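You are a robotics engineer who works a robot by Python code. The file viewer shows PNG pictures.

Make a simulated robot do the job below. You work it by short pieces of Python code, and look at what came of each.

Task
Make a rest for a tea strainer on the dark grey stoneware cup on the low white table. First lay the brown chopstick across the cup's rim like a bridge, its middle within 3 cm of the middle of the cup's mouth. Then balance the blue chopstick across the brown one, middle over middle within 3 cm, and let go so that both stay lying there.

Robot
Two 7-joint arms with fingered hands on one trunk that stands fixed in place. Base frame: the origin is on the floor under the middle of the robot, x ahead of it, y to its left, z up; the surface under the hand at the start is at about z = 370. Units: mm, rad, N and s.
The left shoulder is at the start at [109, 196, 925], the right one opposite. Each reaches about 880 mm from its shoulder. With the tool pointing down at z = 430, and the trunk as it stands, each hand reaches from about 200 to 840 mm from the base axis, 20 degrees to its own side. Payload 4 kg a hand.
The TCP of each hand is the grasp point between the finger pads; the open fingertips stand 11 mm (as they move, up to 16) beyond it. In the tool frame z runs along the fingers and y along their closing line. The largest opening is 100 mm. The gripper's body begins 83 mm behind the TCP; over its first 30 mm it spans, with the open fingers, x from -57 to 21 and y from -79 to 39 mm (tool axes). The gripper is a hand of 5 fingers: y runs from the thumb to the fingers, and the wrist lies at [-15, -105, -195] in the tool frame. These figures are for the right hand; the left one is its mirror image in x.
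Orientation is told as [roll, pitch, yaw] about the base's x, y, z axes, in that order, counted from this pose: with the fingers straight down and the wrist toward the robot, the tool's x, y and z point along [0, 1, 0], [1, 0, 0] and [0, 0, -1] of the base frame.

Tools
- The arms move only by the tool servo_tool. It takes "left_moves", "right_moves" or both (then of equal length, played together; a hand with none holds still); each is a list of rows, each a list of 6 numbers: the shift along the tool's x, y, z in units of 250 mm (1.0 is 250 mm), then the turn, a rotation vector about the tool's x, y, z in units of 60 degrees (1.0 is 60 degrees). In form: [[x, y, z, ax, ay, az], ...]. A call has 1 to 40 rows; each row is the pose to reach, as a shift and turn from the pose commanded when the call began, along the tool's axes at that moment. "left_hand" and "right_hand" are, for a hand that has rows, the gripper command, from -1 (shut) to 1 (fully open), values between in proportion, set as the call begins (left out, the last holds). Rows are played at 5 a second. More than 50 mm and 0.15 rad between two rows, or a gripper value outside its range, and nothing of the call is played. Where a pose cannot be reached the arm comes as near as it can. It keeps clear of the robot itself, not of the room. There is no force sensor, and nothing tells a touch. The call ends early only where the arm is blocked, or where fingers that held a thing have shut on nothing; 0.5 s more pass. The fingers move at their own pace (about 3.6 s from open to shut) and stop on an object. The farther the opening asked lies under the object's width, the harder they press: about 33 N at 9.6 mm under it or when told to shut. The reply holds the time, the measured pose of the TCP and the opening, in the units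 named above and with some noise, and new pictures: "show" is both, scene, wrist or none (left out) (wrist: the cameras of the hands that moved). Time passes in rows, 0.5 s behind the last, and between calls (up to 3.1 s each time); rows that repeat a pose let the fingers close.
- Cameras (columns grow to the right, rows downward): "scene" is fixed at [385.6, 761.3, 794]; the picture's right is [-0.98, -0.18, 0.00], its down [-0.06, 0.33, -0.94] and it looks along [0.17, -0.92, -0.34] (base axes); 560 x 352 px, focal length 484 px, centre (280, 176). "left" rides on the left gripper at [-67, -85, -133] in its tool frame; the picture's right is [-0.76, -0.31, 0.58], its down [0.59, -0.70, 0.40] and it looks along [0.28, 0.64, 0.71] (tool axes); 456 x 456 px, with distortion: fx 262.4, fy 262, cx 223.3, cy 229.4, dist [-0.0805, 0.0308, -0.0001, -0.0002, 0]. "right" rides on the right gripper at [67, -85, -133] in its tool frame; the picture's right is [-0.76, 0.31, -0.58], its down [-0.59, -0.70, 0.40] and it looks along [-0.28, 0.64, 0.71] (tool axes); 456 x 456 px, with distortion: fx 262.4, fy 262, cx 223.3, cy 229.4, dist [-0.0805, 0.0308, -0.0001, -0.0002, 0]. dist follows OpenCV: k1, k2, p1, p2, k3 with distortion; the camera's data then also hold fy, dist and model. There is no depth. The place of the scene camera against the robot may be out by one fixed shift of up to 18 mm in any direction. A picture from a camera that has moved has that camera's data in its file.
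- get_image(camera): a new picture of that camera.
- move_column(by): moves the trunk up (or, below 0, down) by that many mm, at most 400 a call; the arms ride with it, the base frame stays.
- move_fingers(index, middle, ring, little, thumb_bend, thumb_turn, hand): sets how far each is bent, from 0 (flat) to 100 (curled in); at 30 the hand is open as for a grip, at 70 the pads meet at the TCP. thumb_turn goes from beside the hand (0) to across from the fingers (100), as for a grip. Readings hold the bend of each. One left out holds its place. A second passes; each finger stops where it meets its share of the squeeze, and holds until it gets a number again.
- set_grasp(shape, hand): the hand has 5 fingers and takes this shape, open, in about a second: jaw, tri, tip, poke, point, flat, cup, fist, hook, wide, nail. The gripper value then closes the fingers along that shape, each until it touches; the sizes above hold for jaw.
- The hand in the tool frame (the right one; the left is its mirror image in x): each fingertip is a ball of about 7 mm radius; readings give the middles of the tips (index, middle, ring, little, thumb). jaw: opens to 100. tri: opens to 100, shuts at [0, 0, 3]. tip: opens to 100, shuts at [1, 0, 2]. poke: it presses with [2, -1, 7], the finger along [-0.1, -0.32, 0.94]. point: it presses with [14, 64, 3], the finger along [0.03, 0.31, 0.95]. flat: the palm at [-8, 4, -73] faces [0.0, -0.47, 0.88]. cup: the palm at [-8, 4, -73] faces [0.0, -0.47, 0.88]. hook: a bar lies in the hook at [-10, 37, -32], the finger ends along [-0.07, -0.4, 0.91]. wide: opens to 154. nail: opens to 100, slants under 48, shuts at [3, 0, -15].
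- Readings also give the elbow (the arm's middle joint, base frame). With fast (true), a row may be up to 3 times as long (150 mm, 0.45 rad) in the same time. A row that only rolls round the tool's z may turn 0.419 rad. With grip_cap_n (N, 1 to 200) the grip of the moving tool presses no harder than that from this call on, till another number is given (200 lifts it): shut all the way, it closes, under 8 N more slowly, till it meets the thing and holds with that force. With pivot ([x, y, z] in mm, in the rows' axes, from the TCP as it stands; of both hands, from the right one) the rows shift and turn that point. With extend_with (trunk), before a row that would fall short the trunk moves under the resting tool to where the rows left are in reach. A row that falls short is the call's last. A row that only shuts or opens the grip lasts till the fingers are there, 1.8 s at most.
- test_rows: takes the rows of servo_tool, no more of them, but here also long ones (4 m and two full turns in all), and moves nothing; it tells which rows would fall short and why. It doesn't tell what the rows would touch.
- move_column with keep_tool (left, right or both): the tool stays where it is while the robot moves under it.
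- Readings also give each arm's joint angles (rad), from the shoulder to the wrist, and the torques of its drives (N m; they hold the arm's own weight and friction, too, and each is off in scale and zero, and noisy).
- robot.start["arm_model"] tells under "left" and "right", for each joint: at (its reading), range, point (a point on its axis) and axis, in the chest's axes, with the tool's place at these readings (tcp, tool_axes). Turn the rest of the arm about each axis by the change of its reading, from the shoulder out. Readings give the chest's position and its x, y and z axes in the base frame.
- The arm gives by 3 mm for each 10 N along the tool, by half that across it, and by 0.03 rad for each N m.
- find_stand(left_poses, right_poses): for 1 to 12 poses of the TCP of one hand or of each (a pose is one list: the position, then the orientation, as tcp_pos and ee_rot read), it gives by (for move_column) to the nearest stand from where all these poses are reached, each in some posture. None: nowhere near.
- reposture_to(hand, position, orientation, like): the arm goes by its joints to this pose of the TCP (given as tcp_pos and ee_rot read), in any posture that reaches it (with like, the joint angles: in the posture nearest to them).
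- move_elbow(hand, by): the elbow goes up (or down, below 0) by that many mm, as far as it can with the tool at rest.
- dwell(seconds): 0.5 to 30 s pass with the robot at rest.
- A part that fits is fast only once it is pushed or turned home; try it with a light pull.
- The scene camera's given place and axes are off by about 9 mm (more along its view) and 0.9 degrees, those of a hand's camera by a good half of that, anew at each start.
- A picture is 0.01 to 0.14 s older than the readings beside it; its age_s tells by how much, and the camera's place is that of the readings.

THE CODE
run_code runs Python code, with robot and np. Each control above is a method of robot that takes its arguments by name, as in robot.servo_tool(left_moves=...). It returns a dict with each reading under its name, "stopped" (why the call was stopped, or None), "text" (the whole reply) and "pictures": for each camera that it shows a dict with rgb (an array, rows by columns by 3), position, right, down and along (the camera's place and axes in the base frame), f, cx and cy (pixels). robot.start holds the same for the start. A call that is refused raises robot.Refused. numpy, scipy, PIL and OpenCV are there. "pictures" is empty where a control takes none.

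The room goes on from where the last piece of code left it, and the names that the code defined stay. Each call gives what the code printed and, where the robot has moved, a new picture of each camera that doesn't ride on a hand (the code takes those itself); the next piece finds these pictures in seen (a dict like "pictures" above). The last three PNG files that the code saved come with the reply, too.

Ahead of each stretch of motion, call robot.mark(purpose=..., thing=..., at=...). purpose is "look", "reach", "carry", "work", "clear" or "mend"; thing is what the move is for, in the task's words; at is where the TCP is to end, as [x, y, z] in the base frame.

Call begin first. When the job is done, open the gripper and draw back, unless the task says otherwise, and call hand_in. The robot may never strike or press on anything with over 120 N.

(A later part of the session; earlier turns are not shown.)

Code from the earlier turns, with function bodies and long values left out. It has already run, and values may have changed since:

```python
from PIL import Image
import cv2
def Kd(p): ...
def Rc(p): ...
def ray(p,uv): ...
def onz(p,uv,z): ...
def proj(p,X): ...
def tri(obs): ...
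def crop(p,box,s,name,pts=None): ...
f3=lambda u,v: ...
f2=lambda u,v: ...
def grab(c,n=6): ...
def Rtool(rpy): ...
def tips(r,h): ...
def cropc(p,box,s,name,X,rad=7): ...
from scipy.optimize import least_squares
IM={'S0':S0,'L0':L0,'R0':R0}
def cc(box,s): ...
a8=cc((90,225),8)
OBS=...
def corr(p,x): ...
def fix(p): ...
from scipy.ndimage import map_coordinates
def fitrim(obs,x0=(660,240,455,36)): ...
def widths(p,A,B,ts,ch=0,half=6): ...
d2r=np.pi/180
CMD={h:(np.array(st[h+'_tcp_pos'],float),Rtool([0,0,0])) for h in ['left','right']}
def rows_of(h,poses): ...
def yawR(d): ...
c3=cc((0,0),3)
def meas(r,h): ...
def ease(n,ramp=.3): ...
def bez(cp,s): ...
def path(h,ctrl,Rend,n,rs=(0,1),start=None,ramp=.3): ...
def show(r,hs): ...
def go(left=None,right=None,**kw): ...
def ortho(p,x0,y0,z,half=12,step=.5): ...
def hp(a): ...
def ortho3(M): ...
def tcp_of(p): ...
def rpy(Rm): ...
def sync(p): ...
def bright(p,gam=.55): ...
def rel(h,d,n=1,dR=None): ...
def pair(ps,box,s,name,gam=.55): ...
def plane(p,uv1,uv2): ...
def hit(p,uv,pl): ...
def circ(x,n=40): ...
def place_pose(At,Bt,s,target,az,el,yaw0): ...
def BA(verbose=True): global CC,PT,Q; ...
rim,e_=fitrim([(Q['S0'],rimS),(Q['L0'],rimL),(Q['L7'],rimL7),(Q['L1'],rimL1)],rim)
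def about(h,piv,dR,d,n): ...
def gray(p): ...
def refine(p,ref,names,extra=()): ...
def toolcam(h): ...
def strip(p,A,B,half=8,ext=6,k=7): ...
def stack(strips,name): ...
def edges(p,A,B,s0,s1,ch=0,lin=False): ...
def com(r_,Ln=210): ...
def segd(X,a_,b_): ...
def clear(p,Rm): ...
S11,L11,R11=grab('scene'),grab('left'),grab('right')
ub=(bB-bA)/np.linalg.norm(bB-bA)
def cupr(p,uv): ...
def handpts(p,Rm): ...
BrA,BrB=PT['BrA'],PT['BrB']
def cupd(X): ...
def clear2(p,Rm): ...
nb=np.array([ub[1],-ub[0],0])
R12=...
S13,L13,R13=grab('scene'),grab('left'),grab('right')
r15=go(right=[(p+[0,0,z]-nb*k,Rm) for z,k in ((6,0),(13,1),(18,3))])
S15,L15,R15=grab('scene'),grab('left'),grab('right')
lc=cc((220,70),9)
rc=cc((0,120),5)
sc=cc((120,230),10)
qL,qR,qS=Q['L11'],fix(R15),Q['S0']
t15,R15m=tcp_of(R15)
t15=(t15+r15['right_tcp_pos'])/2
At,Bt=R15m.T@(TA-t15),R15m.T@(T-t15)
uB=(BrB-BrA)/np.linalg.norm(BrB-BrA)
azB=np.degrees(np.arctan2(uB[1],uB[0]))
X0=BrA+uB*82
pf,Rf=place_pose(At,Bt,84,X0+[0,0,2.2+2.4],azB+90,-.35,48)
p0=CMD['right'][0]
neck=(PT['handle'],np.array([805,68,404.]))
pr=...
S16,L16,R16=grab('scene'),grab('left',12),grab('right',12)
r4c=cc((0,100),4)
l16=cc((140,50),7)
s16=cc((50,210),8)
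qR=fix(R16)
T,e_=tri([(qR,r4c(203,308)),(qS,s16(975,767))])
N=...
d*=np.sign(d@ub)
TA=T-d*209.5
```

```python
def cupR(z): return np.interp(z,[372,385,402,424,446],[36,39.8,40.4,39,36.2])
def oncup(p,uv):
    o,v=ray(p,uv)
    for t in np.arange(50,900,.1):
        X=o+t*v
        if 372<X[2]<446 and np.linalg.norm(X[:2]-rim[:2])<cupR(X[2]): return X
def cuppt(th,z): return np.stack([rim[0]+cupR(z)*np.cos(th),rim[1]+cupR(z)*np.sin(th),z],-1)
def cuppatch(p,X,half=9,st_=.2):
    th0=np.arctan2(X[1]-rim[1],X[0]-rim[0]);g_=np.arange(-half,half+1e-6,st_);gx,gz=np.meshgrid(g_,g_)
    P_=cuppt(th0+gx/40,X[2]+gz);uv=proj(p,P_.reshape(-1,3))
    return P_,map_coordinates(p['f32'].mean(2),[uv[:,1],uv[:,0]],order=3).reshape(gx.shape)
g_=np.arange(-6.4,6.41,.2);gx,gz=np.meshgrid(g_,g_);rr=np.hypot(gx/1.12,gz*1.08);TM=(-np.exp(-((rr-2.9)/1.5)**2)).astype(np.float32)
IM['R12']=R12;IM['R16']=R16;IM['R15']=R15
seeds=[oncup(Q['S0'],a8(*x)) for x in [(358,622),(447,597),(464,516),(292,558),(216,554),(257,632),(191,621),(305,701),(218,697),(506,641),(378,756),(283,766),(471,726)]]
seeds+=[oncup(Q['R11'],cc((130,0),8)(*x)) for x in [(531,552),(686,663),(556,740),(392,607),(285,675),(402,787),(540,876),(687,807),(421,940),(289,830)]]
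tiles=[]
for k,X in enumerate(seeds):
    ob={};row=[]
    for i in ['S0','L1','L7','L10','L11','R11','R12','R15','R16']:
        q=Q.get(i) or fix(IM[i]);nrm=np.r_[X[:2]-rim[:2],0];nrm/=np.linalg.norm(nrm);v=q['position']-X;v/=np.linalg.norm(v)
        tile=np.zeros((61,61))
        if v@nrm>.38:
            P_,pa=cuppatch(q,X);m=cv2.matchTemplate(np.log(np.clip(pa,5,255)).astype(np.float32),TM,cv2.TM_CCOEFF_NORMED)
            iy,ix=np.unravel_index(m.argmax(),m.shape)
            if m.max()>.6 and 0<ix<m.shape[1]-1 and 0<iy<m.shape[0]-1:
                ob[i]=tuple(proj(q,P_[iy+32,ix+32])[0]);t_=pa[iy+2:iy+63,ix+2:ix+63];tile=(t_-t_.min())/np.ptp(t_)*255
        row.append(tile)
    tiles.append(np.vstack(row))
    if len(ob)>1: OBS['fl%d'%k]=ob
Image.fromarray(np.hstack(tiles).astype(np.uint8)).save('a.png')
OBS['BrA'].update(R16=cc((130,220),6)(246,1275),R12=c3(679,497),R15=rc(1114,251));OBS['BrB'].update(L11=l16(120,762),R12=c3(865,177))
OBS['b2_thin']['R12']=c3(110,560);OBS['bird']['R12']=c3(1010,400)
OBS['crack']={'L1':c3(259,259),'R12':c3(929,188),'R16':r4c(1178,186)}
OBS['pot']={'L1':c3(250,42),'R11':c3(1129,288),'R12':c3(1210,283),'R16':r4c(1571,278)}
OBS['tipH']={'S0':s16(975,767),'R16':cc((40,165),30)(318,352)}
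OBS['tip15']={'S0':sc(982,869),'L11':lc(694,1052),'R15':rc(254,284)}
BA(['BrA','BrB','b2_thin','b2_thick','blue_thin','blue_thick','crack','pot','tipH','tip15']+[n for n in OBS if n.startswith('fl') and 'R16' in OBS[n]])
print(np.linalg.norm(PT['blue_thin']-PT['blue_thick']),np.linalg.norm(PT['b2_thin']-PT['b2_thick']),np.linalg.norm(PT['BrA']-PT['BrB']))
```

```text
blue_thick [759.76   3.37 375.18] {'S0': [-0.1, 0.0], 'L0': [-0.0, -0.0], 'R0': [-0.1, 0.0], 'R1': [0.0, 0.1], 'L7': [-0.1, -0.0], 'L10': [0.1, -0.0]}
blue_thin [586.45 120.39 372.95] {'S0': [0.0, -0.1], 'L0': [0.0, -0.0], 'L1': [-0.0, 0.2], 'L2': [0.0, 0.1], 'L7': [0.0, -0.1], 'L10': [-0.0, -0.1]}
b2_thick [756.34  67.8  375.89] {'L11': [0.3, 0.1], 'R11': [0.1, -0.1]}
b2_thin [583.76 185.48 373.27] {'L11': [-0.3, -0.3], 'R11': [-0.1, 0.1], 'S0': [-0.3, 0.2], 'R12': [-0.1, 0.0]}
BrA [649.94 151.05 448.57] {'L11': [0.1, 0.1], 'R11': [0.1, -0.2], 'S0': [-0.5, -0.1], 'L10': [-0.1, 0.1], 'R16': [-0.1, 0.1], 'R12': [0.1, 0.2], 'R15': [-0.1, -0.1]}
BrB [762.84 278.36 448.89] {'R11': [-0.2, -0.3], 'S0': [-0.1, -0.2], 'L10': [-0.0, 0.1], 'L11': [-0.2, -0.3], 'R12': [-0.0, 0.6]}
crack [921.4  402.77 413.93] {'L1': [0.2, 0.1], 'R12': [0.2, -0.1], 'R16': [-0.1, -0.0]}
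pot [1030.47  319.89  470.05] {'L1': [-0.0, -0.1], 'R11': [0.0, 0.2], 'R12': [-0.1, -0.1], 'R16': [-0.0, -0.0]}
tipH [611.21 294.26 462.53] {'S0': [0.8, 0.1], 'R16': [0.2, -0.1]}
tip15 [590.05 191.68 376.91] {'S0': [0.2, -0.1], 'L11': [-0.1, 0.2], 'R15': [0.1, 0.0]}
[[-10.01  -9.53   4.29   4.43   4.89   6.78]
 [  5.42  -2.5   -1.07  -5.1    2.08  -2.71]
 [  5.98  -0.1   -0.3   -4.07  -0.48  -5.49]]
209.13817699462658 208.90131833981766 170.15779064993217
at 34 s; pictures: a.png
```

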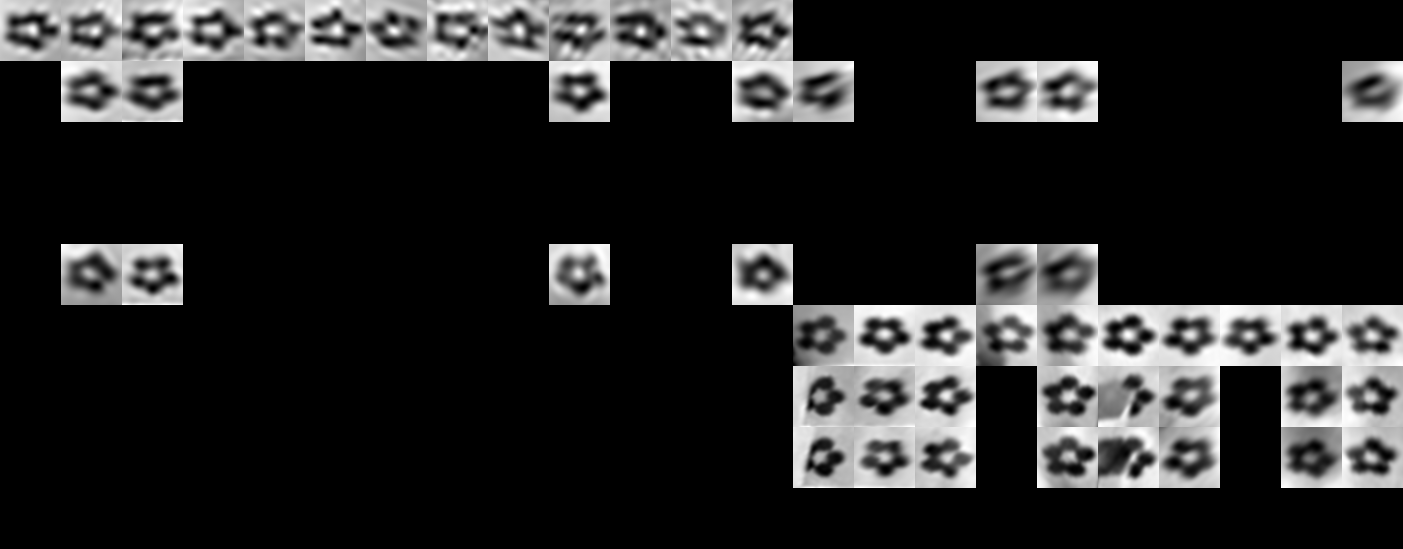

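```python
for k in ('fl13','fl18'): OBS.pop(k,None)
seeds2=[oncup(Q['L11'],l16(*x)) for x in [(558,688),(598,637),(626,712),(698,708),(649,785),(708,793),(666,638),(628,565),(718,862),(645,862)]]
tiles=[]
for k,X in enumerate(seeds2):
    ob={};row=[]
    for i in ['S0','L1','L7','L10','L11','R11','R12','R15','R16']:
        q=Q[i];nrm=np.r_[X[:2]-rim[:2],0];nrm/=np.linalg.norm(nrm);v=q['position']-X;v/=np.linalg.norm(v)
        tile=np.zeros((61,61))
        if v@nrm>(.2 if i in('R16','L7','L10') else .4):
            P_,pa=cuppatch(q,X,10.4);m=cv2.matchTemplate(np.log(np.clip(pa,5,255)).astype(np.float32),TM,cv2.TM_CCOEFF_NORMED)
            iy,ix=np.unravel_index(m.argmax(),m.shape)
            if m.max()>.6 and 0<ix<m.shape[1]-1 and 0<iy<m.shape[0]-1:
                ob[i]=tuple(proj(q,P_[iy+32,ix+32])[0]);t_=pa[iy+2:iy+63,ix+2:ix+63];tile=(t_-t_.min())/np.ptp(t_)*255
        row.append(tile)
    tiles.append(np.vstack(row))
    if len(ob)>1: OBS['fm%d'%k]=ob
Image.fromarray(np.hstack(tiles).astype(np.uint8)).save('a.png')
BA(['BrA','BrB','tipH']+[n for n in OBS if n.startswith('fm') and 'R16' in OBS[n]])
T=PT['tipH'];qR=Q['R16'];qL=dict(Q['L11'],f32=L16['f32'],rgb=L16['rgb']);qS=dict(Q['S0'],f32=S16['f32'],rgb=S16['rgb'])
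N=np.array([plane(qL,l16(303,1110),l16(377,600))[1],3*plane(qR,r4c(203,308),r4c(1335,962))[1],plane(qS,s16(975,767),s16(685,480))[1]])
d=np.linalg.svd(N)[2][2];d*=np.sign(d@ub);TA=T-d*209.5;print(np.degrees([np.arctan2(d[1],d[0]),np.arcsin(d[2])]),TA+d*84)
BrA,BrB=PT['BrA'],PT['BrB']
sts=[strip(p,TA,T)[2] for p in (qR,qL,qS)]+[strip(p,BrA,BrB)[2] for p in (qR,qL,qS,Q['L10'])]
for s_ in sts:
    s_[:]=255*(np.clip(s_,0,255)/255)**.7;s_[80,::8]=(0,255,0);s_[::4,42]=(0,255,0);s_[::4,-42]=(0,255,0)
stack(sts,'b.png')
```

```text
BrA [649.94 151.18 448.55] {'L11': [0.0, 0.1], 'R11': [0.2, -0.2], 'S0': [-0.7, -0.0], 'L10': [-0.4, 0.2], 'R16': [-0.2, 0.6], 'R12': [0.1, 0.2], 'R15': [-0.2, -0.1]}
BrB [762.62 278.19 448.84] {'R11': [-0.2, -0.4], 'S0': [-0.1, -0.1], 'L10': [-0.1, 0.0], 'L11': [-0.1, -0.3], 'R12': [-0.1, 0.7]}
tipH [611.27 294.77 463.03] {'S0': [0.4, 0.1], 'R16': [0.1, -0.1]}
fm0 [667.84 215.16 439.05] {'S0': [0.3, -0.1], 'L1': [-0.1, -0.0], 'L7': [-0.0, 0.2], 'L10': [0.2, 0.1], 'L11': [0.2, -0.1], 'R12': [0.0, 0.0], 'R15': [0.3, 0.1], 'R16': [0.1, -0.1]}
fm1 [669.06 203.85 439.02] {'L1': [-0.1, -0.1], 'L7': [-0.0, -0.2], 'L10': [0.1, 0.0], 'L11': [0.1, 0.1], 'R11': [0.0, -0.1], 'R12': [0.1, -0.0], 'R15': [0.0, 0.3], 'R16': [-0.2, -0.3]}
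fm2 [666.1  209.74 426.67] {'L1': [-0.0, -0.1], 'L7': [0.0, -0.1], 'L10': [0.1, 0.0], 'L11': [-0.0, -0.0], 'R12': [0.0, -0.0], 'R15': [0.0, 0.1], 'R16': [-0.0, -0.2]}
fm3 [666.52 200.26 414.02] {'L1': [-0.3, 0.1], 'L7': [-0.1, -0.3], 'L10': [-0.0, -0.4], 'L11': [-0.0, 0.1], 'R11': [-1.0, 5.0], 'R12': [-0.0, -0.2], 'R15': [-0.1, -0.3], 'R16': [-0.1, -0.3]}
fm4 [664.57 215.92 413.65] {'S0': [0.1, 0.1], 'L1': [0.3, 0.1], 'L7': [-0.1, -0.0], 'L10': [0.1, -0.2], 'L11': [0.1, 0.1], 'R12': [-0.0, -0.2], 'R15': [-0.0, -0.1], 'R16': [0.2, -0.1]}
fm5 [664.24 209.05 401.36] {'L1': [0.1, -0.3], 'L7': [0.0, 0.4], 'L10': [0.1, 0.2], 'L11': [0.1, -0.2], 'R12': [0.1, 0.0], 'R15': [-0.0, -0.0], 'R16': [0.3, 0.2]}
fm6 [670.7  194.82 426.63] {'L1': [-0.0, 0.1], 'L7': [0.0, -0.2], 'L10': [0.0, 0.2], 'L11': [0.1, 0.2], 'R12': [-0.0, -0.1], 'R15': [0.1, 0.0], 'R16': [0.1, 0.1]}
[[-9.95 -9.48  4.83  4.47  4.9   6.77]
 [ 5.45 -2.51 -0.96 -4.91  2.34 -2.85]
 [ 5.99 -0.41 -0.38 -5.02 -0.57 -5.29]]
[138.66  -0.08] [705.49 211.87 463.19]
at 34 s; pictures: a.png, b.png
```

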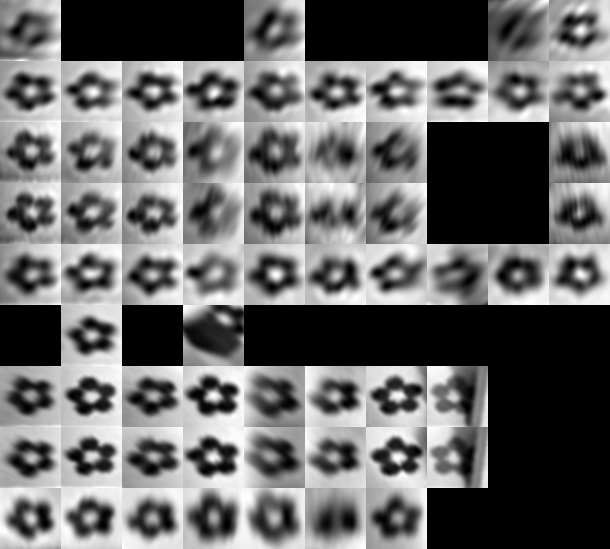

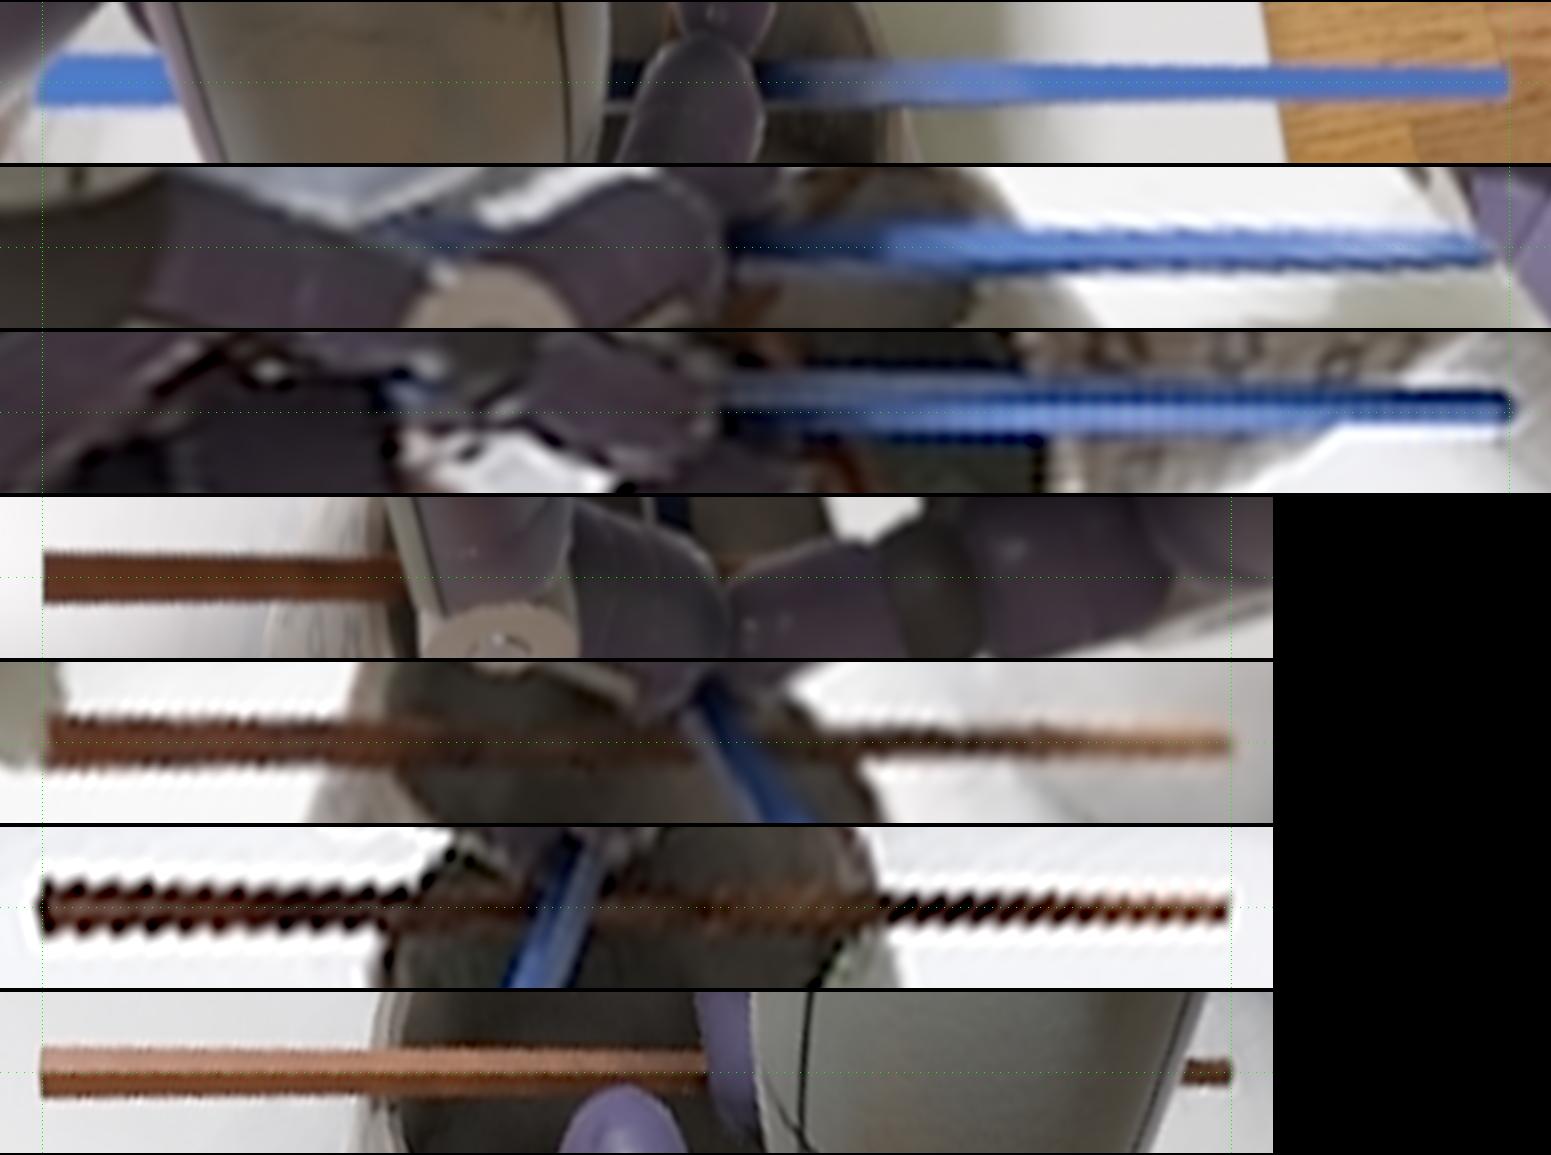

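```python
def wint(p,A,B,segs,ch,gam,half=6,pad=2.0,w0=None):
    ss,ww,im=strip(p,A,B,half=half,k=4);out=[]
    for s0,s1 in segs:
        v=((np.clip(im[:,(ss>=s0)&(ss<s1),ch],0,255)/255)**gam).mean(1)
        hw=w0((s0+s1)/2)/2
        bgm=(abs(ww)>hw+pad-.4)&(abs(ww)<hw+pad+.6);bg=np.polyval(np.polyfit(ww[bgm],v[bgm],1),ww)
        fg=np.mean(v[abs(ww)<max(.3,hw-1.6)]);m=abs(ww)<hw+pad
        al=(v-bg)/(fg-bg);out.append(((s0+s1)/2,al[m].sum()*.1,(al*ww)[m].sum()/al[m].sum()))
    return np.array(out)
segs=[(3,9),(9,15),(142,150),(150,158),(158,166),(166,173),(180,188),(188,197),(197,206)]
for gam in (1,1.6,2.2):
    for ch in (0,1,2):
        o=wint(qR,TA,T,segs,ch,gam,w0=lambda s:5.4-2.3*s/210);sel=slice(0,9) if ch!=1 else slice(0,6)
        k=np.polyfit(o[sel,0],o[sel,1],1);r_=(k[1]+210*k[0])/k[1];print(gam,ch,o[:,1],round(k[1],2),round(k[1]+210*k[0],2),round(r_,3),round(com(r_),1))
print(wint(qR,TA,T,segs,0,2.2,w0=lambda s:5.4-2.3*s/210)[:,2])
print('brown')
for gam in (1,1.6,2.2):
    for nm,p,A_,B_,sg in [('L10',Q['L10'],BrA,BrB,[(3,13),(13,23),(23,33),(33,41),(165,168.5)]),('R16',qR,BrA,BrB,[(2,10),(10,18),(18,26),(26,31)]),('R11',Q['R11'],BrA,BrB,[(10,20),(20,30),(55,70),(70,85),(85,100),(130,145),(145,160)])]:
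        o=wint(p,A_,B_,sg,2 if nm!='R11' else 0,gam,w0=lambda s:5.3-2.4*s/170);k=np.polyfit(o[:,0],o[:,1],1);print(gam,nm,o[:,1],round(k[1],2),round(k[1]+170*k[0],2),round((k[1]+170*k[0])/k[1],3))
crop(bright(R16,.7),(305,315,350,355),24,'a.png',proj(qR,[TA,TA+d*5,TA-d*2]))
```

```text
1 0 [4.98 5.15 3.82 3.65 3.51 3.37 3.24 3.06 2.78] 5.21 2.93 0.562 85.9
1 1 [4.89 5.25 4.01 3.8  3.63 3.47 3.49 2.98 1.85] 5.16 3.25 0.629 89.3
1 2 [6.47 2.14 8.74 4.47 4.15 3.79 3.6  3.57 3.45] 4.85 4.29 0.883 100.7
1.6 0 [5.19 5.38 4.02 3.85 3.71 3.56 3.46 3.25 2.96] 5.43 3.12 0.575 86.5
1.6 1 [5.   5.37 4.09 3.89 3.73 3.57 3.49 2.98 1.92] 5.28 3.33 0.631 89.4
1.6 2 [ 18.39 -33.44   8.04   4.38   4.07   3.72   3.34   3.27   3.17] -6.64 6.14 -0.924 96.8
2.2 0 [5.39 5.6  4.19 4.03 3.88 3.73 3.66 3.43 3.12] 5.64 3.29 0.583 87.0
2.2 1 [5.11 5.49 4.16 3.98 3.82 3.66 3.49 2.98 1.99] 5.39 3.41 0.632 89.5
2.2 2 [155.62   0.69   7.44   4.29   3.99   3.65   3.09   3.01   2.92] 80.58 -11.89 -0.148 46.3
[-0.12 -0.09  0.16  0.14  0.12  0.1   0.13  0.1   0.  ]
brown
1 L10 [5.1  4.91 4.79 4.64 2.66] 5.21 2.61 0.5
1 R16 [5.13 4.99 4.84 4.74] 5.23 2.25 0.43
1 R11 [5.17 4.93 4.45 4.22 3.94 3.12 2.68] 5.47 2.51 0.459
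1.6 L10 [5.21 5.02 4.91 4.77 2.82] 5.32 2.77 0.52
1.6 R16 [5.36 5.25 5.11 5.03] 5.45 2.88 0.528
1.6 R11 [5.09 4.87 4.3  4.02 3.7  3.1  2.65] 5.33 2.43 0.457
2.2 L10 [5.3  5.1  5.   4.88 2.93] 5.41 2.89 0.534
2.2 R16 [5.52 5.42 5.29 5.23] 5.6 3.29 0.588
2.2 R11 [5.01 4.79 4.16 3.85 3.5  3.07 2.62] 5.19 2.37 0.455
at 34 s; pictures: a.png
```

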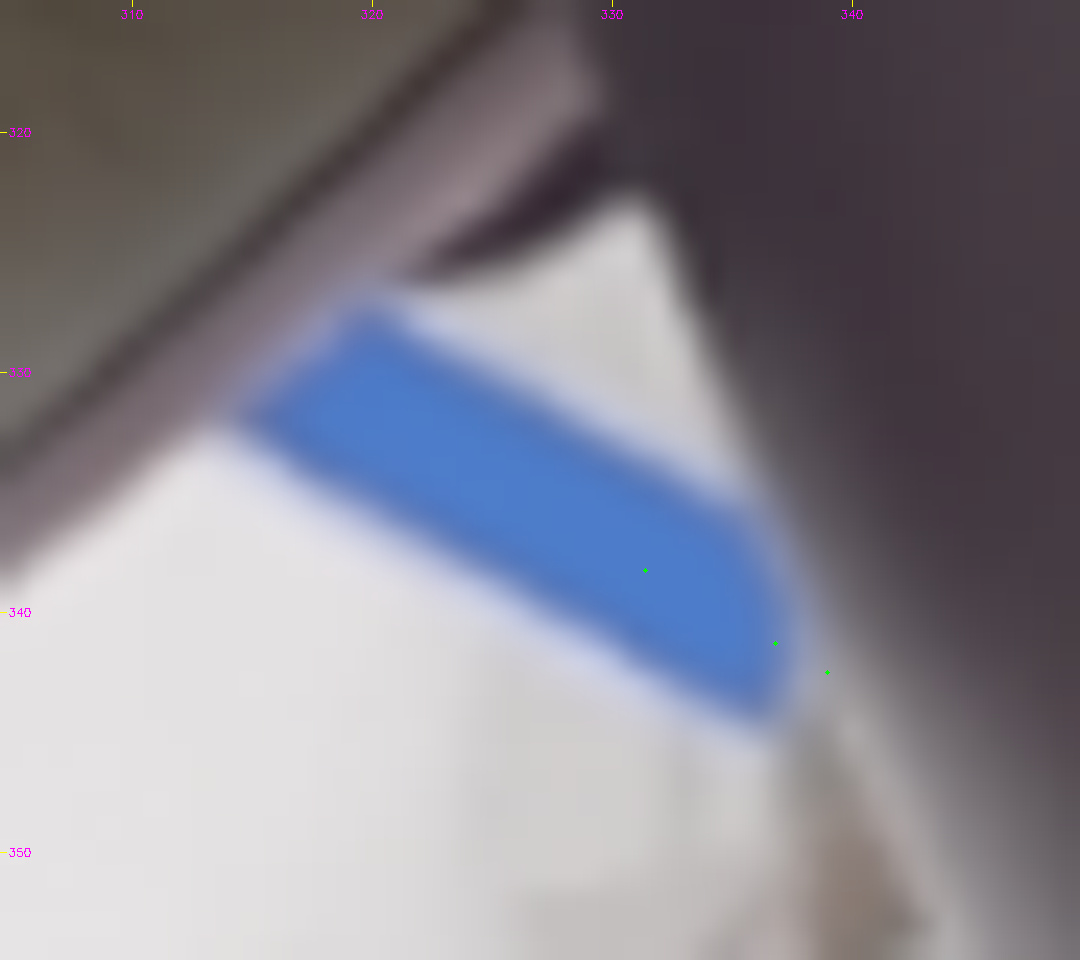

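```python
from scipy.special import ndtr
def samples(p,A,B,s0,s1,half):
    Ln=np.linalg.norm(B-A);u=(B-A)/Ln;n3=np.cross(u,A-p['position']);n3/=np.linalg.norm(n3);m3=np.cross(u,n3)
    H_,W_=p['rgb'].shape[:2];uu,vv=np.meshgrid(np.arange(W_),np.arange(H_));K,dd=Kd(p)
    n=cv2.undistortPoints(np.c_[uu.ravel(),vv.ravel()].astype(float)[:,None],K,dd)[:,0];V=np.c_[n,np.ones(len(n))]@Rc(p).T
    t=((A-p['position'])@m3)/(V@m3);X=p['position']+V*t[:,None]-A;s=(X@u).reshape(H_,W_);w=(X@n3).reshape(H_,W_)
    if n3[2]<0: w=-w
    gy,gx=np.gradient(w);sc_=np.hypot(gx,gy);m=(s>s0)&(s<s1)&(abs(w)<half(s)+3.2*sc_)&(t.reshape(H_,W_)>0)&(sc_<3)
    Y=p['f32']@[.299,.587,.114]
    return s[m],w[m],sc_[m],Y[m]/255,abs(np.degrees(np.arcsin(abs(m3[2]))))
def hat(s,s0,s1,step):
    kn=np.linspace(s0,s1,max(2,int((s1-s0)/step)+1));return np.stack([np.interp(s,kn,e_) for e_ in np.eye(len(kn))],1)
def barres(D,w0,w1,x,gam,sharp):
    s,w,sc_,Y,el,Hs=D;c0,c1,sg=x[:3];wd=w0+(w1-w0)*s/210;c_=c0+c1*(s-105)/105
    se,ce=np.sin(el*d2r),np.cos(el*d2r);e3=c_+wd*(se+ce)/2;e1=c_-wd*(se+ce)/2;e2=e1+wd*ce
    F=lambda e_:(1+x[3])*ndtr((w-e_)/(sg*sc_))-x[3]*ndtr((w-e_)/(np.hypot(sg,1.1)*sc_))
    f1,f2_,f3_=F(e1),F(e2),F(e3)
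    M=np.hstack([Hs*k[:,None] for k in (1-f1,(1-f1)*(w-e1),f1-f2_,f2_-f3_,f3_)])
    y=Y**gam;wt=1/(gam*np.maximum(Y,.15)**(gam-1));co=np.linalg.lstsq(M*wt[:,None],y*wt,rcond=None)[0];return (M@co-y)*wt*255
o1,o2=PT['blue_thick'],PT['blue_thin'];n1,n2=PT['b2_thick'],PT['b2_thin']
o1=o2+(o1-o2)/np.linalg.norm(o1-o2)*210;n1=n2+(n1-n2)/np.linalg.norm(n1-n2)*210
SETS={'R0':(Q['R0'],o1,o2,8,125),'R1':(Q['R1'],o1,o2,8,128),'R11':(Q['R11'],n1,n2,82,205),'R12':(Q['R12'],n1,n2,135,205),'R13':(fix(R13),n1,n2,130,205),'L2':(Q['L2'],o1,o2,48,205),'L7':(Q['L7'],o1,o2,20,205),'L10':(Q['L10'],o1,o2,20,205),'L11':(Q['L11'],n1,n2,82,203),'L0':(Q['L0'],o1,o2,14,203),'S0':(Q['S0'],o1,o2,28,200)}
DS={}
for k,(p,A_,B_,s0,s1) in SETS.items():
    D=samples(p,A_,B_,s0,s1,lambda s:3.8-1.8*s/210);DS[k]=D+(hat(D[0],s0,s1,18),)
    o=[]
    for gam in (1,1.4,1.8,2.2):
        f_=least_squares(lambda x:barres(DS[k],x[0],x[1],x[2:],gam,0),[5.5,2.9,0,0,.8,.1])
        o.append('g%.1f w0 %.2f w1 %.2f r %.3f sg %.2f sh %.2f rms %.2f'%(gam,*f_.x[:2],f_.x[1]/f_.x[0],f_.x[4],f_.x[5],f_.fun.std()))
    print(k,round(D[4]),len(D[0]));print('  '+'\n  '.join(o))
```

```text
R0 71 891
  g1.0 w0 5.21 w1 2.61 r 0.501 sg 0.64 sh -0.02 rms 3.70
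  g1.4 w0 5.39 w1 2.77 r 0.515 sg 0.62 sh -0.04 rms 3.71
  g1.8 w0 5.56 w1 2.92 r 0.525 sg 0.58 sh -0.14 rms 3.71
  g2.2 w0 5.74 w1 3.04 r 0.531 sg 0.51 sh -0.30 rms 3.69
R1 66 1194
  g1.0 w0 5.36 w1 2.58 r 0.481 sg 0.62 sh 0.03 rms 3.36
  g1.4 w0 5.49 w1 2.69 r 0.490 sg 0.62 sh 0.03 rms 3.39
  g1.8 w0 5.62 w1 2.80 r 0.498 sg 0.60 sh -0.01 rms 3.42
  g2.2 w0 5.74 w1 2.90 r 0.505 sg 0.58 sh -0.07 rms 3.45
R11 50 2443
  g1.0 w0 5.40 w1 2.66 r 0.493 sg 0.76 sh 0.55 rms 3.19
  g1.4 w0 5.50 w1 2.72 r 0.495 sg 0.75 sh 0.51 rms 3.10
  g1.8 w0 5.59 w1 2.78 r 0.497 sg 0.71 sh 0.37 rms 3.09
  g2.2 w0 5.68 w1 2.83 r 0.499 sg 0.68 sh 0.23 rms 3.11
R12 61 1864
  g1.0 w0 5.37 w1 2.72 r 0.507 sg 0.72 sh 0.39 rms 4.71
  g1.4 w0 5.45 w1 2.78 r 0.509 sg 0.72 sh 0.36 rms 4.63
  g1.8 w0 5.52 w1 2.83 r 0.512 sg 0.70 sh 0.28 rms 4.58
  g2.2 w0 5.59 w1 2.88 r 0.515 sg 0.67 sh 0.19 rms 4.55
R13 59 2230
  g1.0 w0 6.35 w1 4.07 r 0.641 sg -1.74 sh -103.12 rms 8.16
  g1.4 w0 6.91 w1 4.19 r 0.607 sg -1.97 sh -194.07 rms 8.37
  g1.8 w0 7.58 w1 4.38 r 0.578 sg -2.23 sh -798.15 rms 8.74
  g2.2 w0 5.82 w1 3.01 r 0.517 sg -0.48 sh -6920.07 rms 5.02
L2 59 1451
  g1.0 w0 5.61 w1 2.82 r 0.503 sg 0.44 sh 0.35 rms 4.91
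  g1.4 w0 5.65 w1 2.85 r 0.504 sg 0.44 sh 0.32 rms 4.91
  g1.8 w0 5.70 w1 2.88 r 0.506 sg 0.42 sh 0.27 rms 4.95
  g2.2 w0 5.75 w1 2.91 r 0.506 sg 0.41 sh 0.21 rms 5.00
L7 64 2114
  g1.0 w0 4.20 w1 1.95 r 0.463 sg 0.46 sh 0.38 rms 7.72
  g1.4 w0 4.29 w1 1.97 r 0.458 sg 0.47 sh 0.33 rms 7.29
  g1.8 w0 5.60 w1 2.82 r 0.503 sg 0.41 sh 0.25 rms 6.99
  g2.2 w0 5.62 w1 2.82 r 0.502 sg 0.40 sh 0.20 rms 6.93
L10 63 2178
  g1.0 w0 5.49 w1 2.79 r 0.508 sg 0.41 sh 0.31 rms 7.28
  g1.4 w0 5.52 w1 2.80 r 0.508 sg 0.42 sh 0.31 rms 7.19
  g1.8 w0 5.55 w1 2.82 r 0.508 sg 0.42 sh 0.28 rms 7.17
  g2.2 w0 5.57 w1 2.83 r 0.508 sg 0.41 sh 0.22 rms 7.21
L11 78 716
  g1.0 w0 4.94 w1 3.10 r 0.628 sg 0.39 sh 0.08 rms 5.30
  g1.4 w0 4.98 w1 3.18 r 0.639 sg 0.39 sh 0.09 rms 5.33
  g1.8 w0 5.04 w1 3.25 r 0.645 sg 0.38 sh 0.08 rms 5.35
  g2.2 w0 5.11 w1 3.30 r 0.647 sg 0.36 sh 0.06 rms 5.38
L0 77 848
  g1.0 w0 5.37 w1 2.32 r 0.432 sg 0.40 sh -0.03 rms 3.79
  g1.4 w0 5.48 w1 2.43 r 0.443 sg 0.40 sh -0.00 rms 3.75
  g1.8 w0 5.60 w1 2.54 r 0.454 sg 0.41 sh 0.03 rms 3.71
  g2.2 w0 5.72 w1 2.64 r 0.462 sg 0.41 sh 0.07 rms 3.67
S0 46 699
  g1.0 w0 5.41 w1 2.49 r 0.461 sg 0.24 sh 0.93 rms 8.43
  g1.4 w0 5.46 w1 2.57 r 0.471 sg 0.24 sh 1.00 rms 8.00
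  g1.8 w0 5.53 w1 2.65 r 0.479 sg -0.22 sh -0.28 rms 8.18
  g2.2 w0 5.58 w1 2.69 r 0.481 sg -0.20 sh -0.22 rms 8.63
at 34 s; pictures: none, as the robot has not moved
```

```python
uB=(BrB-BrA)/np.linalg.norm(BrB-BrA);nB=np.array([-uB[1],uB[0],0]);T16,d16=T.copy(),d.copy();qR16,qL16,qS16=qR,qL,qS
def report(T,d):
    C=T-d*127.5;sB=(C-BrA)@uB
    print('CoM',C,'across %.2f along brown %.1f dz %.2f az %.1f el %.2f'%((C-BrA)@nB,sB,C[2]-(BrA+uB*sB)[2],np.degrees(np.arctan2(d[1],d[0])),np.degrees(np.arcsin(d[2]))));return (C-BrA)@nB,C[2]-(BrA+uB*sB)[2]
off,dz=report(T,d)
HP=np.array([tri([(qL,l16(466,470)),(qS,s16(840,349)),(qR,r4c(815,835))])[0],tri([(qL,l16(106,591)),(qS,s16(427,406))])[0]])
def lk(p0_,p1_,u0,u1,win=11):
    g0,g1=[np.clip(255*(p['f32']@[.299,.587,.114]/255)**.6,0,255).astype(np.uint8) for p in (p0_,p1_)];out=[]
    for a_,b_ in zip(u0,u1):
        k=8;h=win//2;R_=5
        def up(g,c_,h):
            gx,gy=np.meshgrid(np.arange(-h*k,h*k+1)/k+c_[0],np.arange(-h*k,h*k+1)/k+c_[1]);return map_coordinates(g.astype(np.float32),[gy,gx],order=3,mode='nearest')
        m=cv2.matchTemplate(up(g1,b_,h+R_),up(g0,a_,h),cv2.TM_CCOEFF_NORMED);iy,ix=np.unravel_index(m.argmax(),m.shape);out.append((b_[0]+ix/k-R_,b_[1]+iy/k-R_,m.max()))
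    return np.array(out)
FN=['BrA','crack','pot','fm0','fm1','fm2','fm3','fm4','fm6']
def track(S_,L_,R_):
    q=fix(R_);X=np.array([PT[n] for n in FN])
    def mv(q,Y): return q['position']+(np.atleast_2d(Y)-qR16['position'])@Rc(qR16)@Rc(q).T
    uR=lk(qR16,R_,proj(qR16,X),proj(q,X),13);ok=uR[:,2]>.8
    YS=np.vstack([HP,T16]);uS=lk(qS16,S_,proj(qS16,YS),proj(qS16,mv(q,YS)),9);uL=lk(qL16,L_,proj(qL16,HP),proj(qL16,mv(q,HP)),9)
    def res(x):
        qq=corr(q,x);return np.r_[x/[.8,.8,.8,1.5,1.5,1.5],((proj(qq,X[ok])-uR[ok,:2])/.25).ravel(),((proj(qS16,mv(qq,HP))-uS[:2,:2])/.2).ravel(),((proj(qL16,mv(qq,HP))-uL[:,:2])/.2).ravel()]
    s=least_squares(res,np.zeros(6),loss='soft_l1');q=corr(q,s.x);print('pose fix',s.x,ok.sum(),'rms',s.fun[6:].std()*.25,'BrA res',proj(q,BrA)[0]-uR[0,:2])
    Tn=mv(q,T16)[0];dn=Tn-mv(q,T16-d16)[0]
    ut=lk(qR16,R_,proj(qR16,T16),proj(qR16,T16),9);print('tip in hand px',ut[0,:2]-proj(qR16,T16)[0],ut[0,2],'tip in scene res',uS[2,:2]-proj(qS16,Tn)[0],uS[2,2])
    sts=[strip(p,Tn-dn*210,Tn)[2] for p in (q,dict(qL16,f32=L_['f32']),dict(qS16,f32=S_['f32']))]+[strip(p,BrA,BrB)[2] for p in (q,dict(qL16,f32=L_['f32']),dict(qS16,f32=S_['f32']))]
    for s_ in sts:
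        s_[:]=255*(np.clip(s_,0,255)/255)**.6;s_[80,::8]=(0,255,0);s_[::4,42]=(0,255,0);s_[::4,-42]=(0,255,0)
    stack(sts,'a.png')
    return q,Tn,dn,report(Tn,dn)
r17=go(right=rel('right',-off*nB+[0,0,-7.3],4))
S17,L17,R17=grab('scene'),grab('left',12),grab('right',12)
q17,T17,d17,(off,dz)=track(S17,L17,R17)
crop(bright(S17),(50,210,230,345),8,'c.png');crop(bright(R17,.7),(0,130,380,456),4,'b.png')
```

```text
CoM [706.99 210.55 463.2 ] across -3.28 along brown 82.3 dz 14.50 az 138.7 el -0.08
t 34.9 stopped None
right [693.9, 221.2, 446.8] [0.173, 0.003, 0.85] gap 0.0 cmd [694.16 223.8  446.66] 
 tips [[5.2, 4.9, -17.4], [-8.1, -15.5, -47.6], [-22.4, -18.7, -53.3], [-32.1, -18.8, -61.1], [2.4, -8.2, -14.4]] [79.0, 100.0, 100.0, 100.0, 48.0, 100.0] 
 q [1.525, -0.124, -1.244, 0.86, 1.079, -0.867, 0.079] 
 tau [14.4, -6.08, 8.17, 2.47, 0.08, 0.75, -0.06] elbow [447.0, -122.8, 669.5]
["right joints allow a turn about the tool's z of: [1.047, -0.349]", 'trunk travel left (down, up): [-28.0, 719.0]', 'chest position: [130.6, 0.2, 830.8]']
pose fix [-0.17 -1.27 -0.57  0.49 -0.6  -1.3 ] 9 rms 0.15925603789649453 BrA res [0.21 0.  ]
tip in hand px [0.5  1.75] 0.7172417044639587 tip in scene res [-0.17  1.06] 0.8695973753929138
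CoM [703.88 211.37 455.3 ] across -0.40 along brown 80.8 dz 6.61 az 138.7 el -0.12
at 35 s; pictures: scene, a.png, c.png, b.png
```

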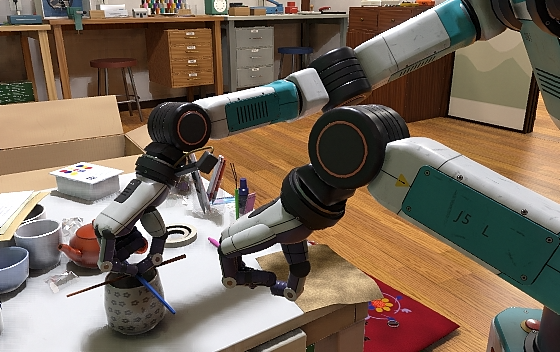

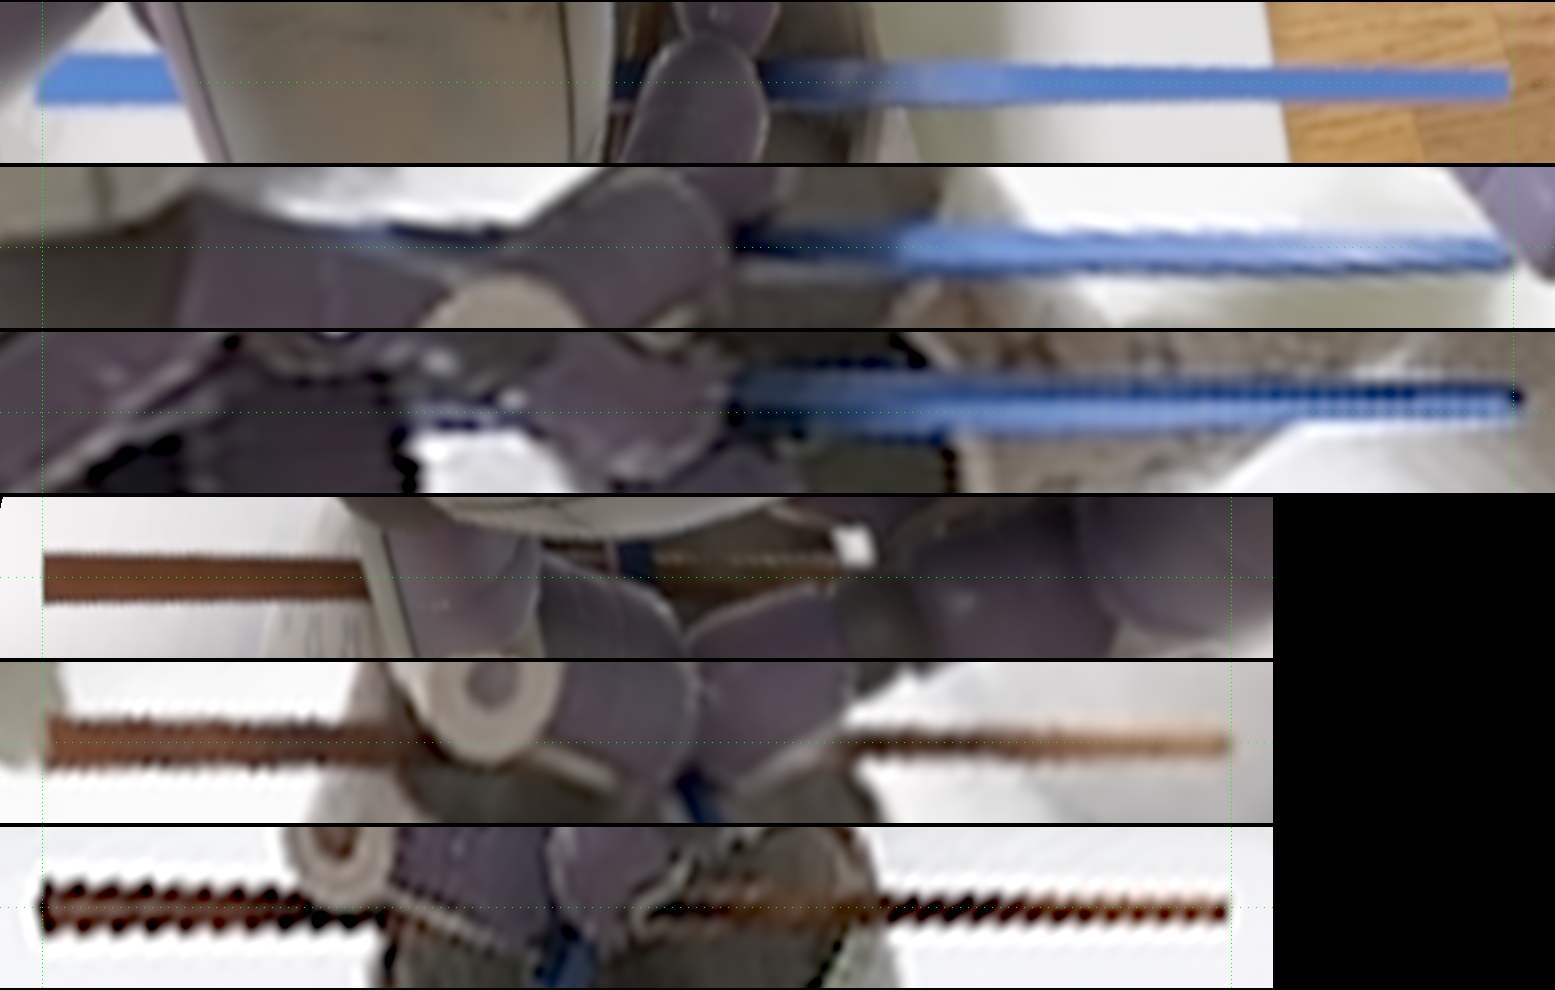

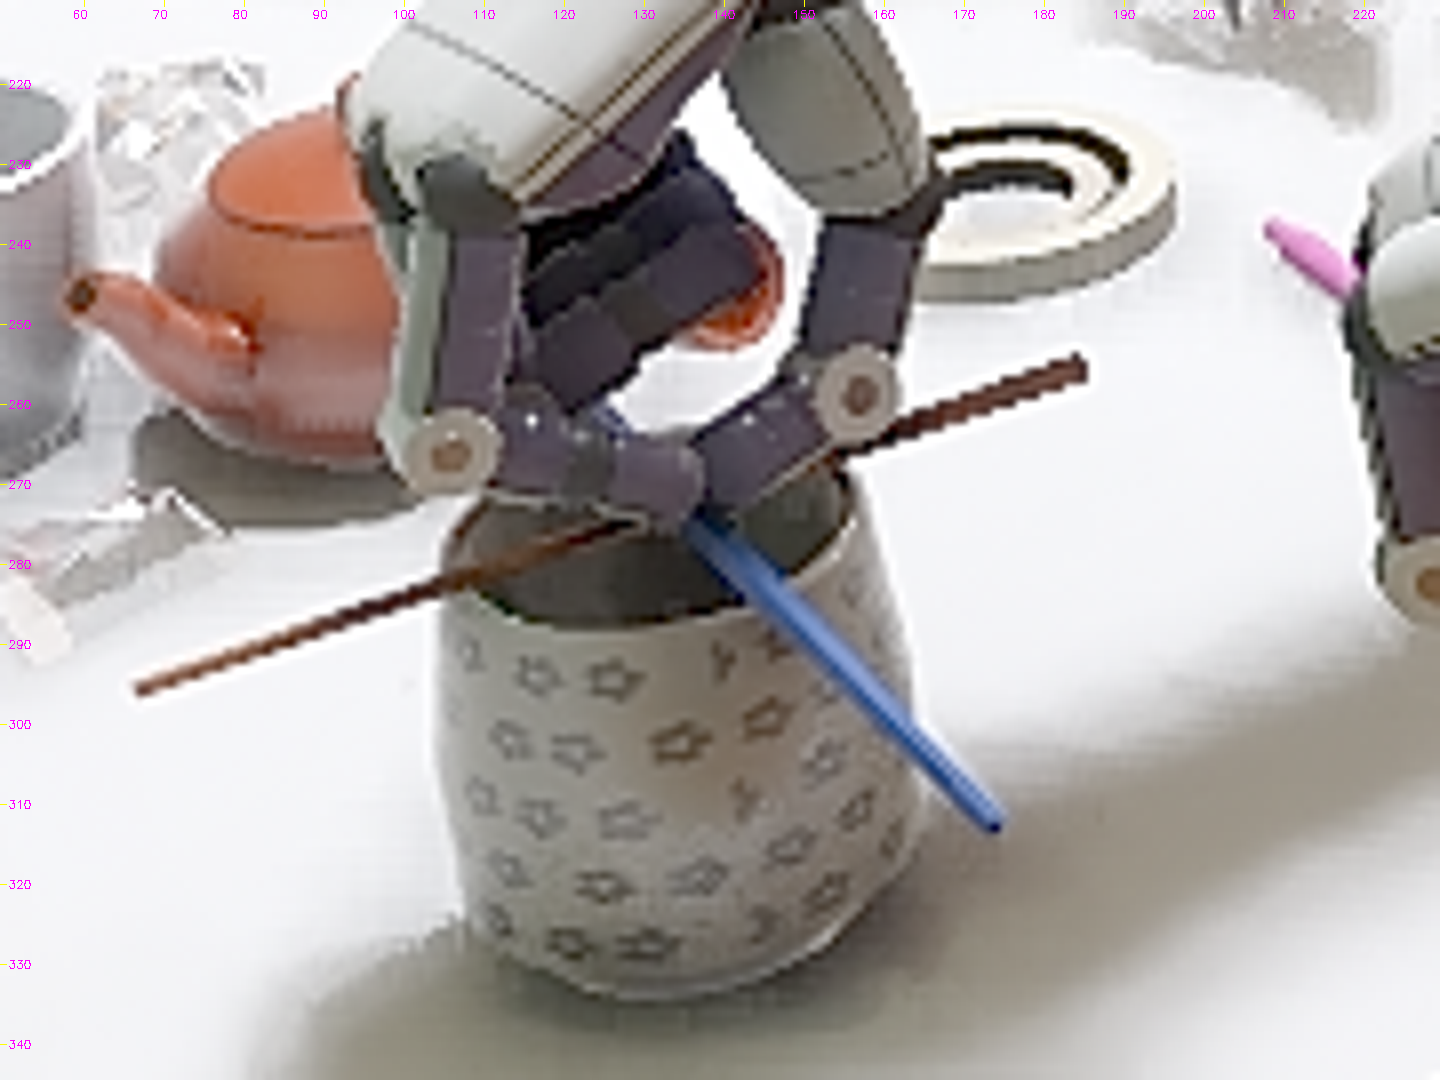

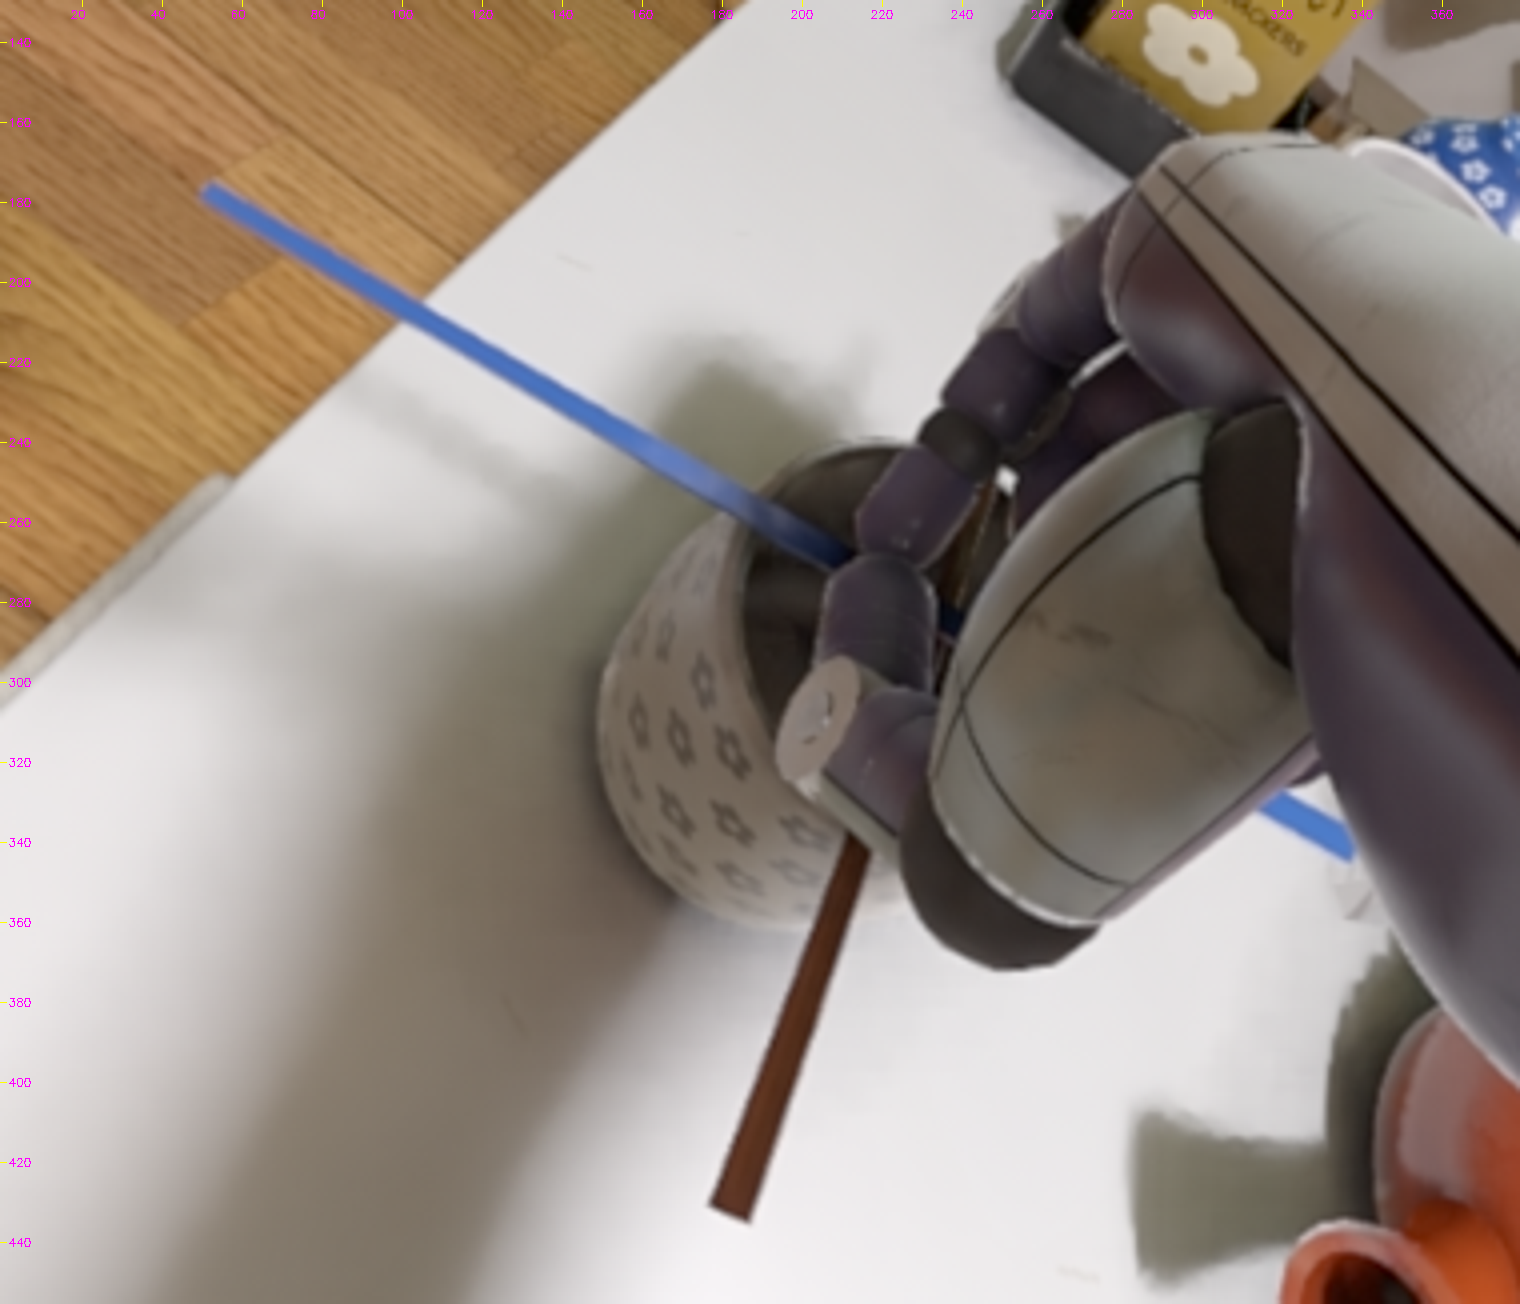

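```python
r18=go(right=rel('right',.5*nB+[0,0,-1.6],2))
S18,L18,R18=grab('scene'),grab('left',12),grab('right',12)
q18,T18,d18,(off,dz)=track(S18,L18,R18)
pair([S17,S18],(140,275,195,325),14,'c.png',.7);pair([L17,L18],(165,170,215,230),14,'b.png',.7)
print(proj(qS16,T18),proj(qL16,T18),proj(q18,T18))
```

```text
t 36.4 stopped None
right [693.4, 223.3, 444.2] [0.173, 0.003, 0.85] gap 0.0 cmd [693.78 224.13 445.06] 
 tips [[5.2, 4.9, -17.4], [-8.1, -15.5, -47.6], [-22.4, -18.7, -53.3], [-32.1, -18.8, -61.1], [2.4, -8.2, -14.4]] [79.0, 100.0, 100.0, 100.0, 48.0, 100.0] 
 q [1.553, -0.126, -1.314, 0.843, 1.14, -0.831, 0.091] 
 tau [15.18, -5.83, 7.85, 1.96, 0.12, 0.77, 0.0] elbow [449.9, -123.6, 677.6]
["right joints allow a turn about the tool's z of: [1.047, -0.349]", 'trunk travel left (down, up): [-28.0, 719.0]', 'chest position: [130.4, 0.2, 831.8]']
pose fix [ 0.82 -1.49  0.55  1.6   0.7  -1.3 ] 9 rms 0.3234371898942962 BrA res [1.09 0.84]
tip in hand px [-1.88  4.5 ] 0.4121178388595581 tip in scene res [2.4  3.58] 0.6028569936752319
CoM [703.38 213.5  453.55] across 1.38 along brown 82.1 dz 4.85 az 138.6 el -0.09
[[174.35 314.1 ]] [[187.64 219.8 ]] [[ 50.24 176.17]]
at 37 s; pictures: scene, a.png, c.png, b.png
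```

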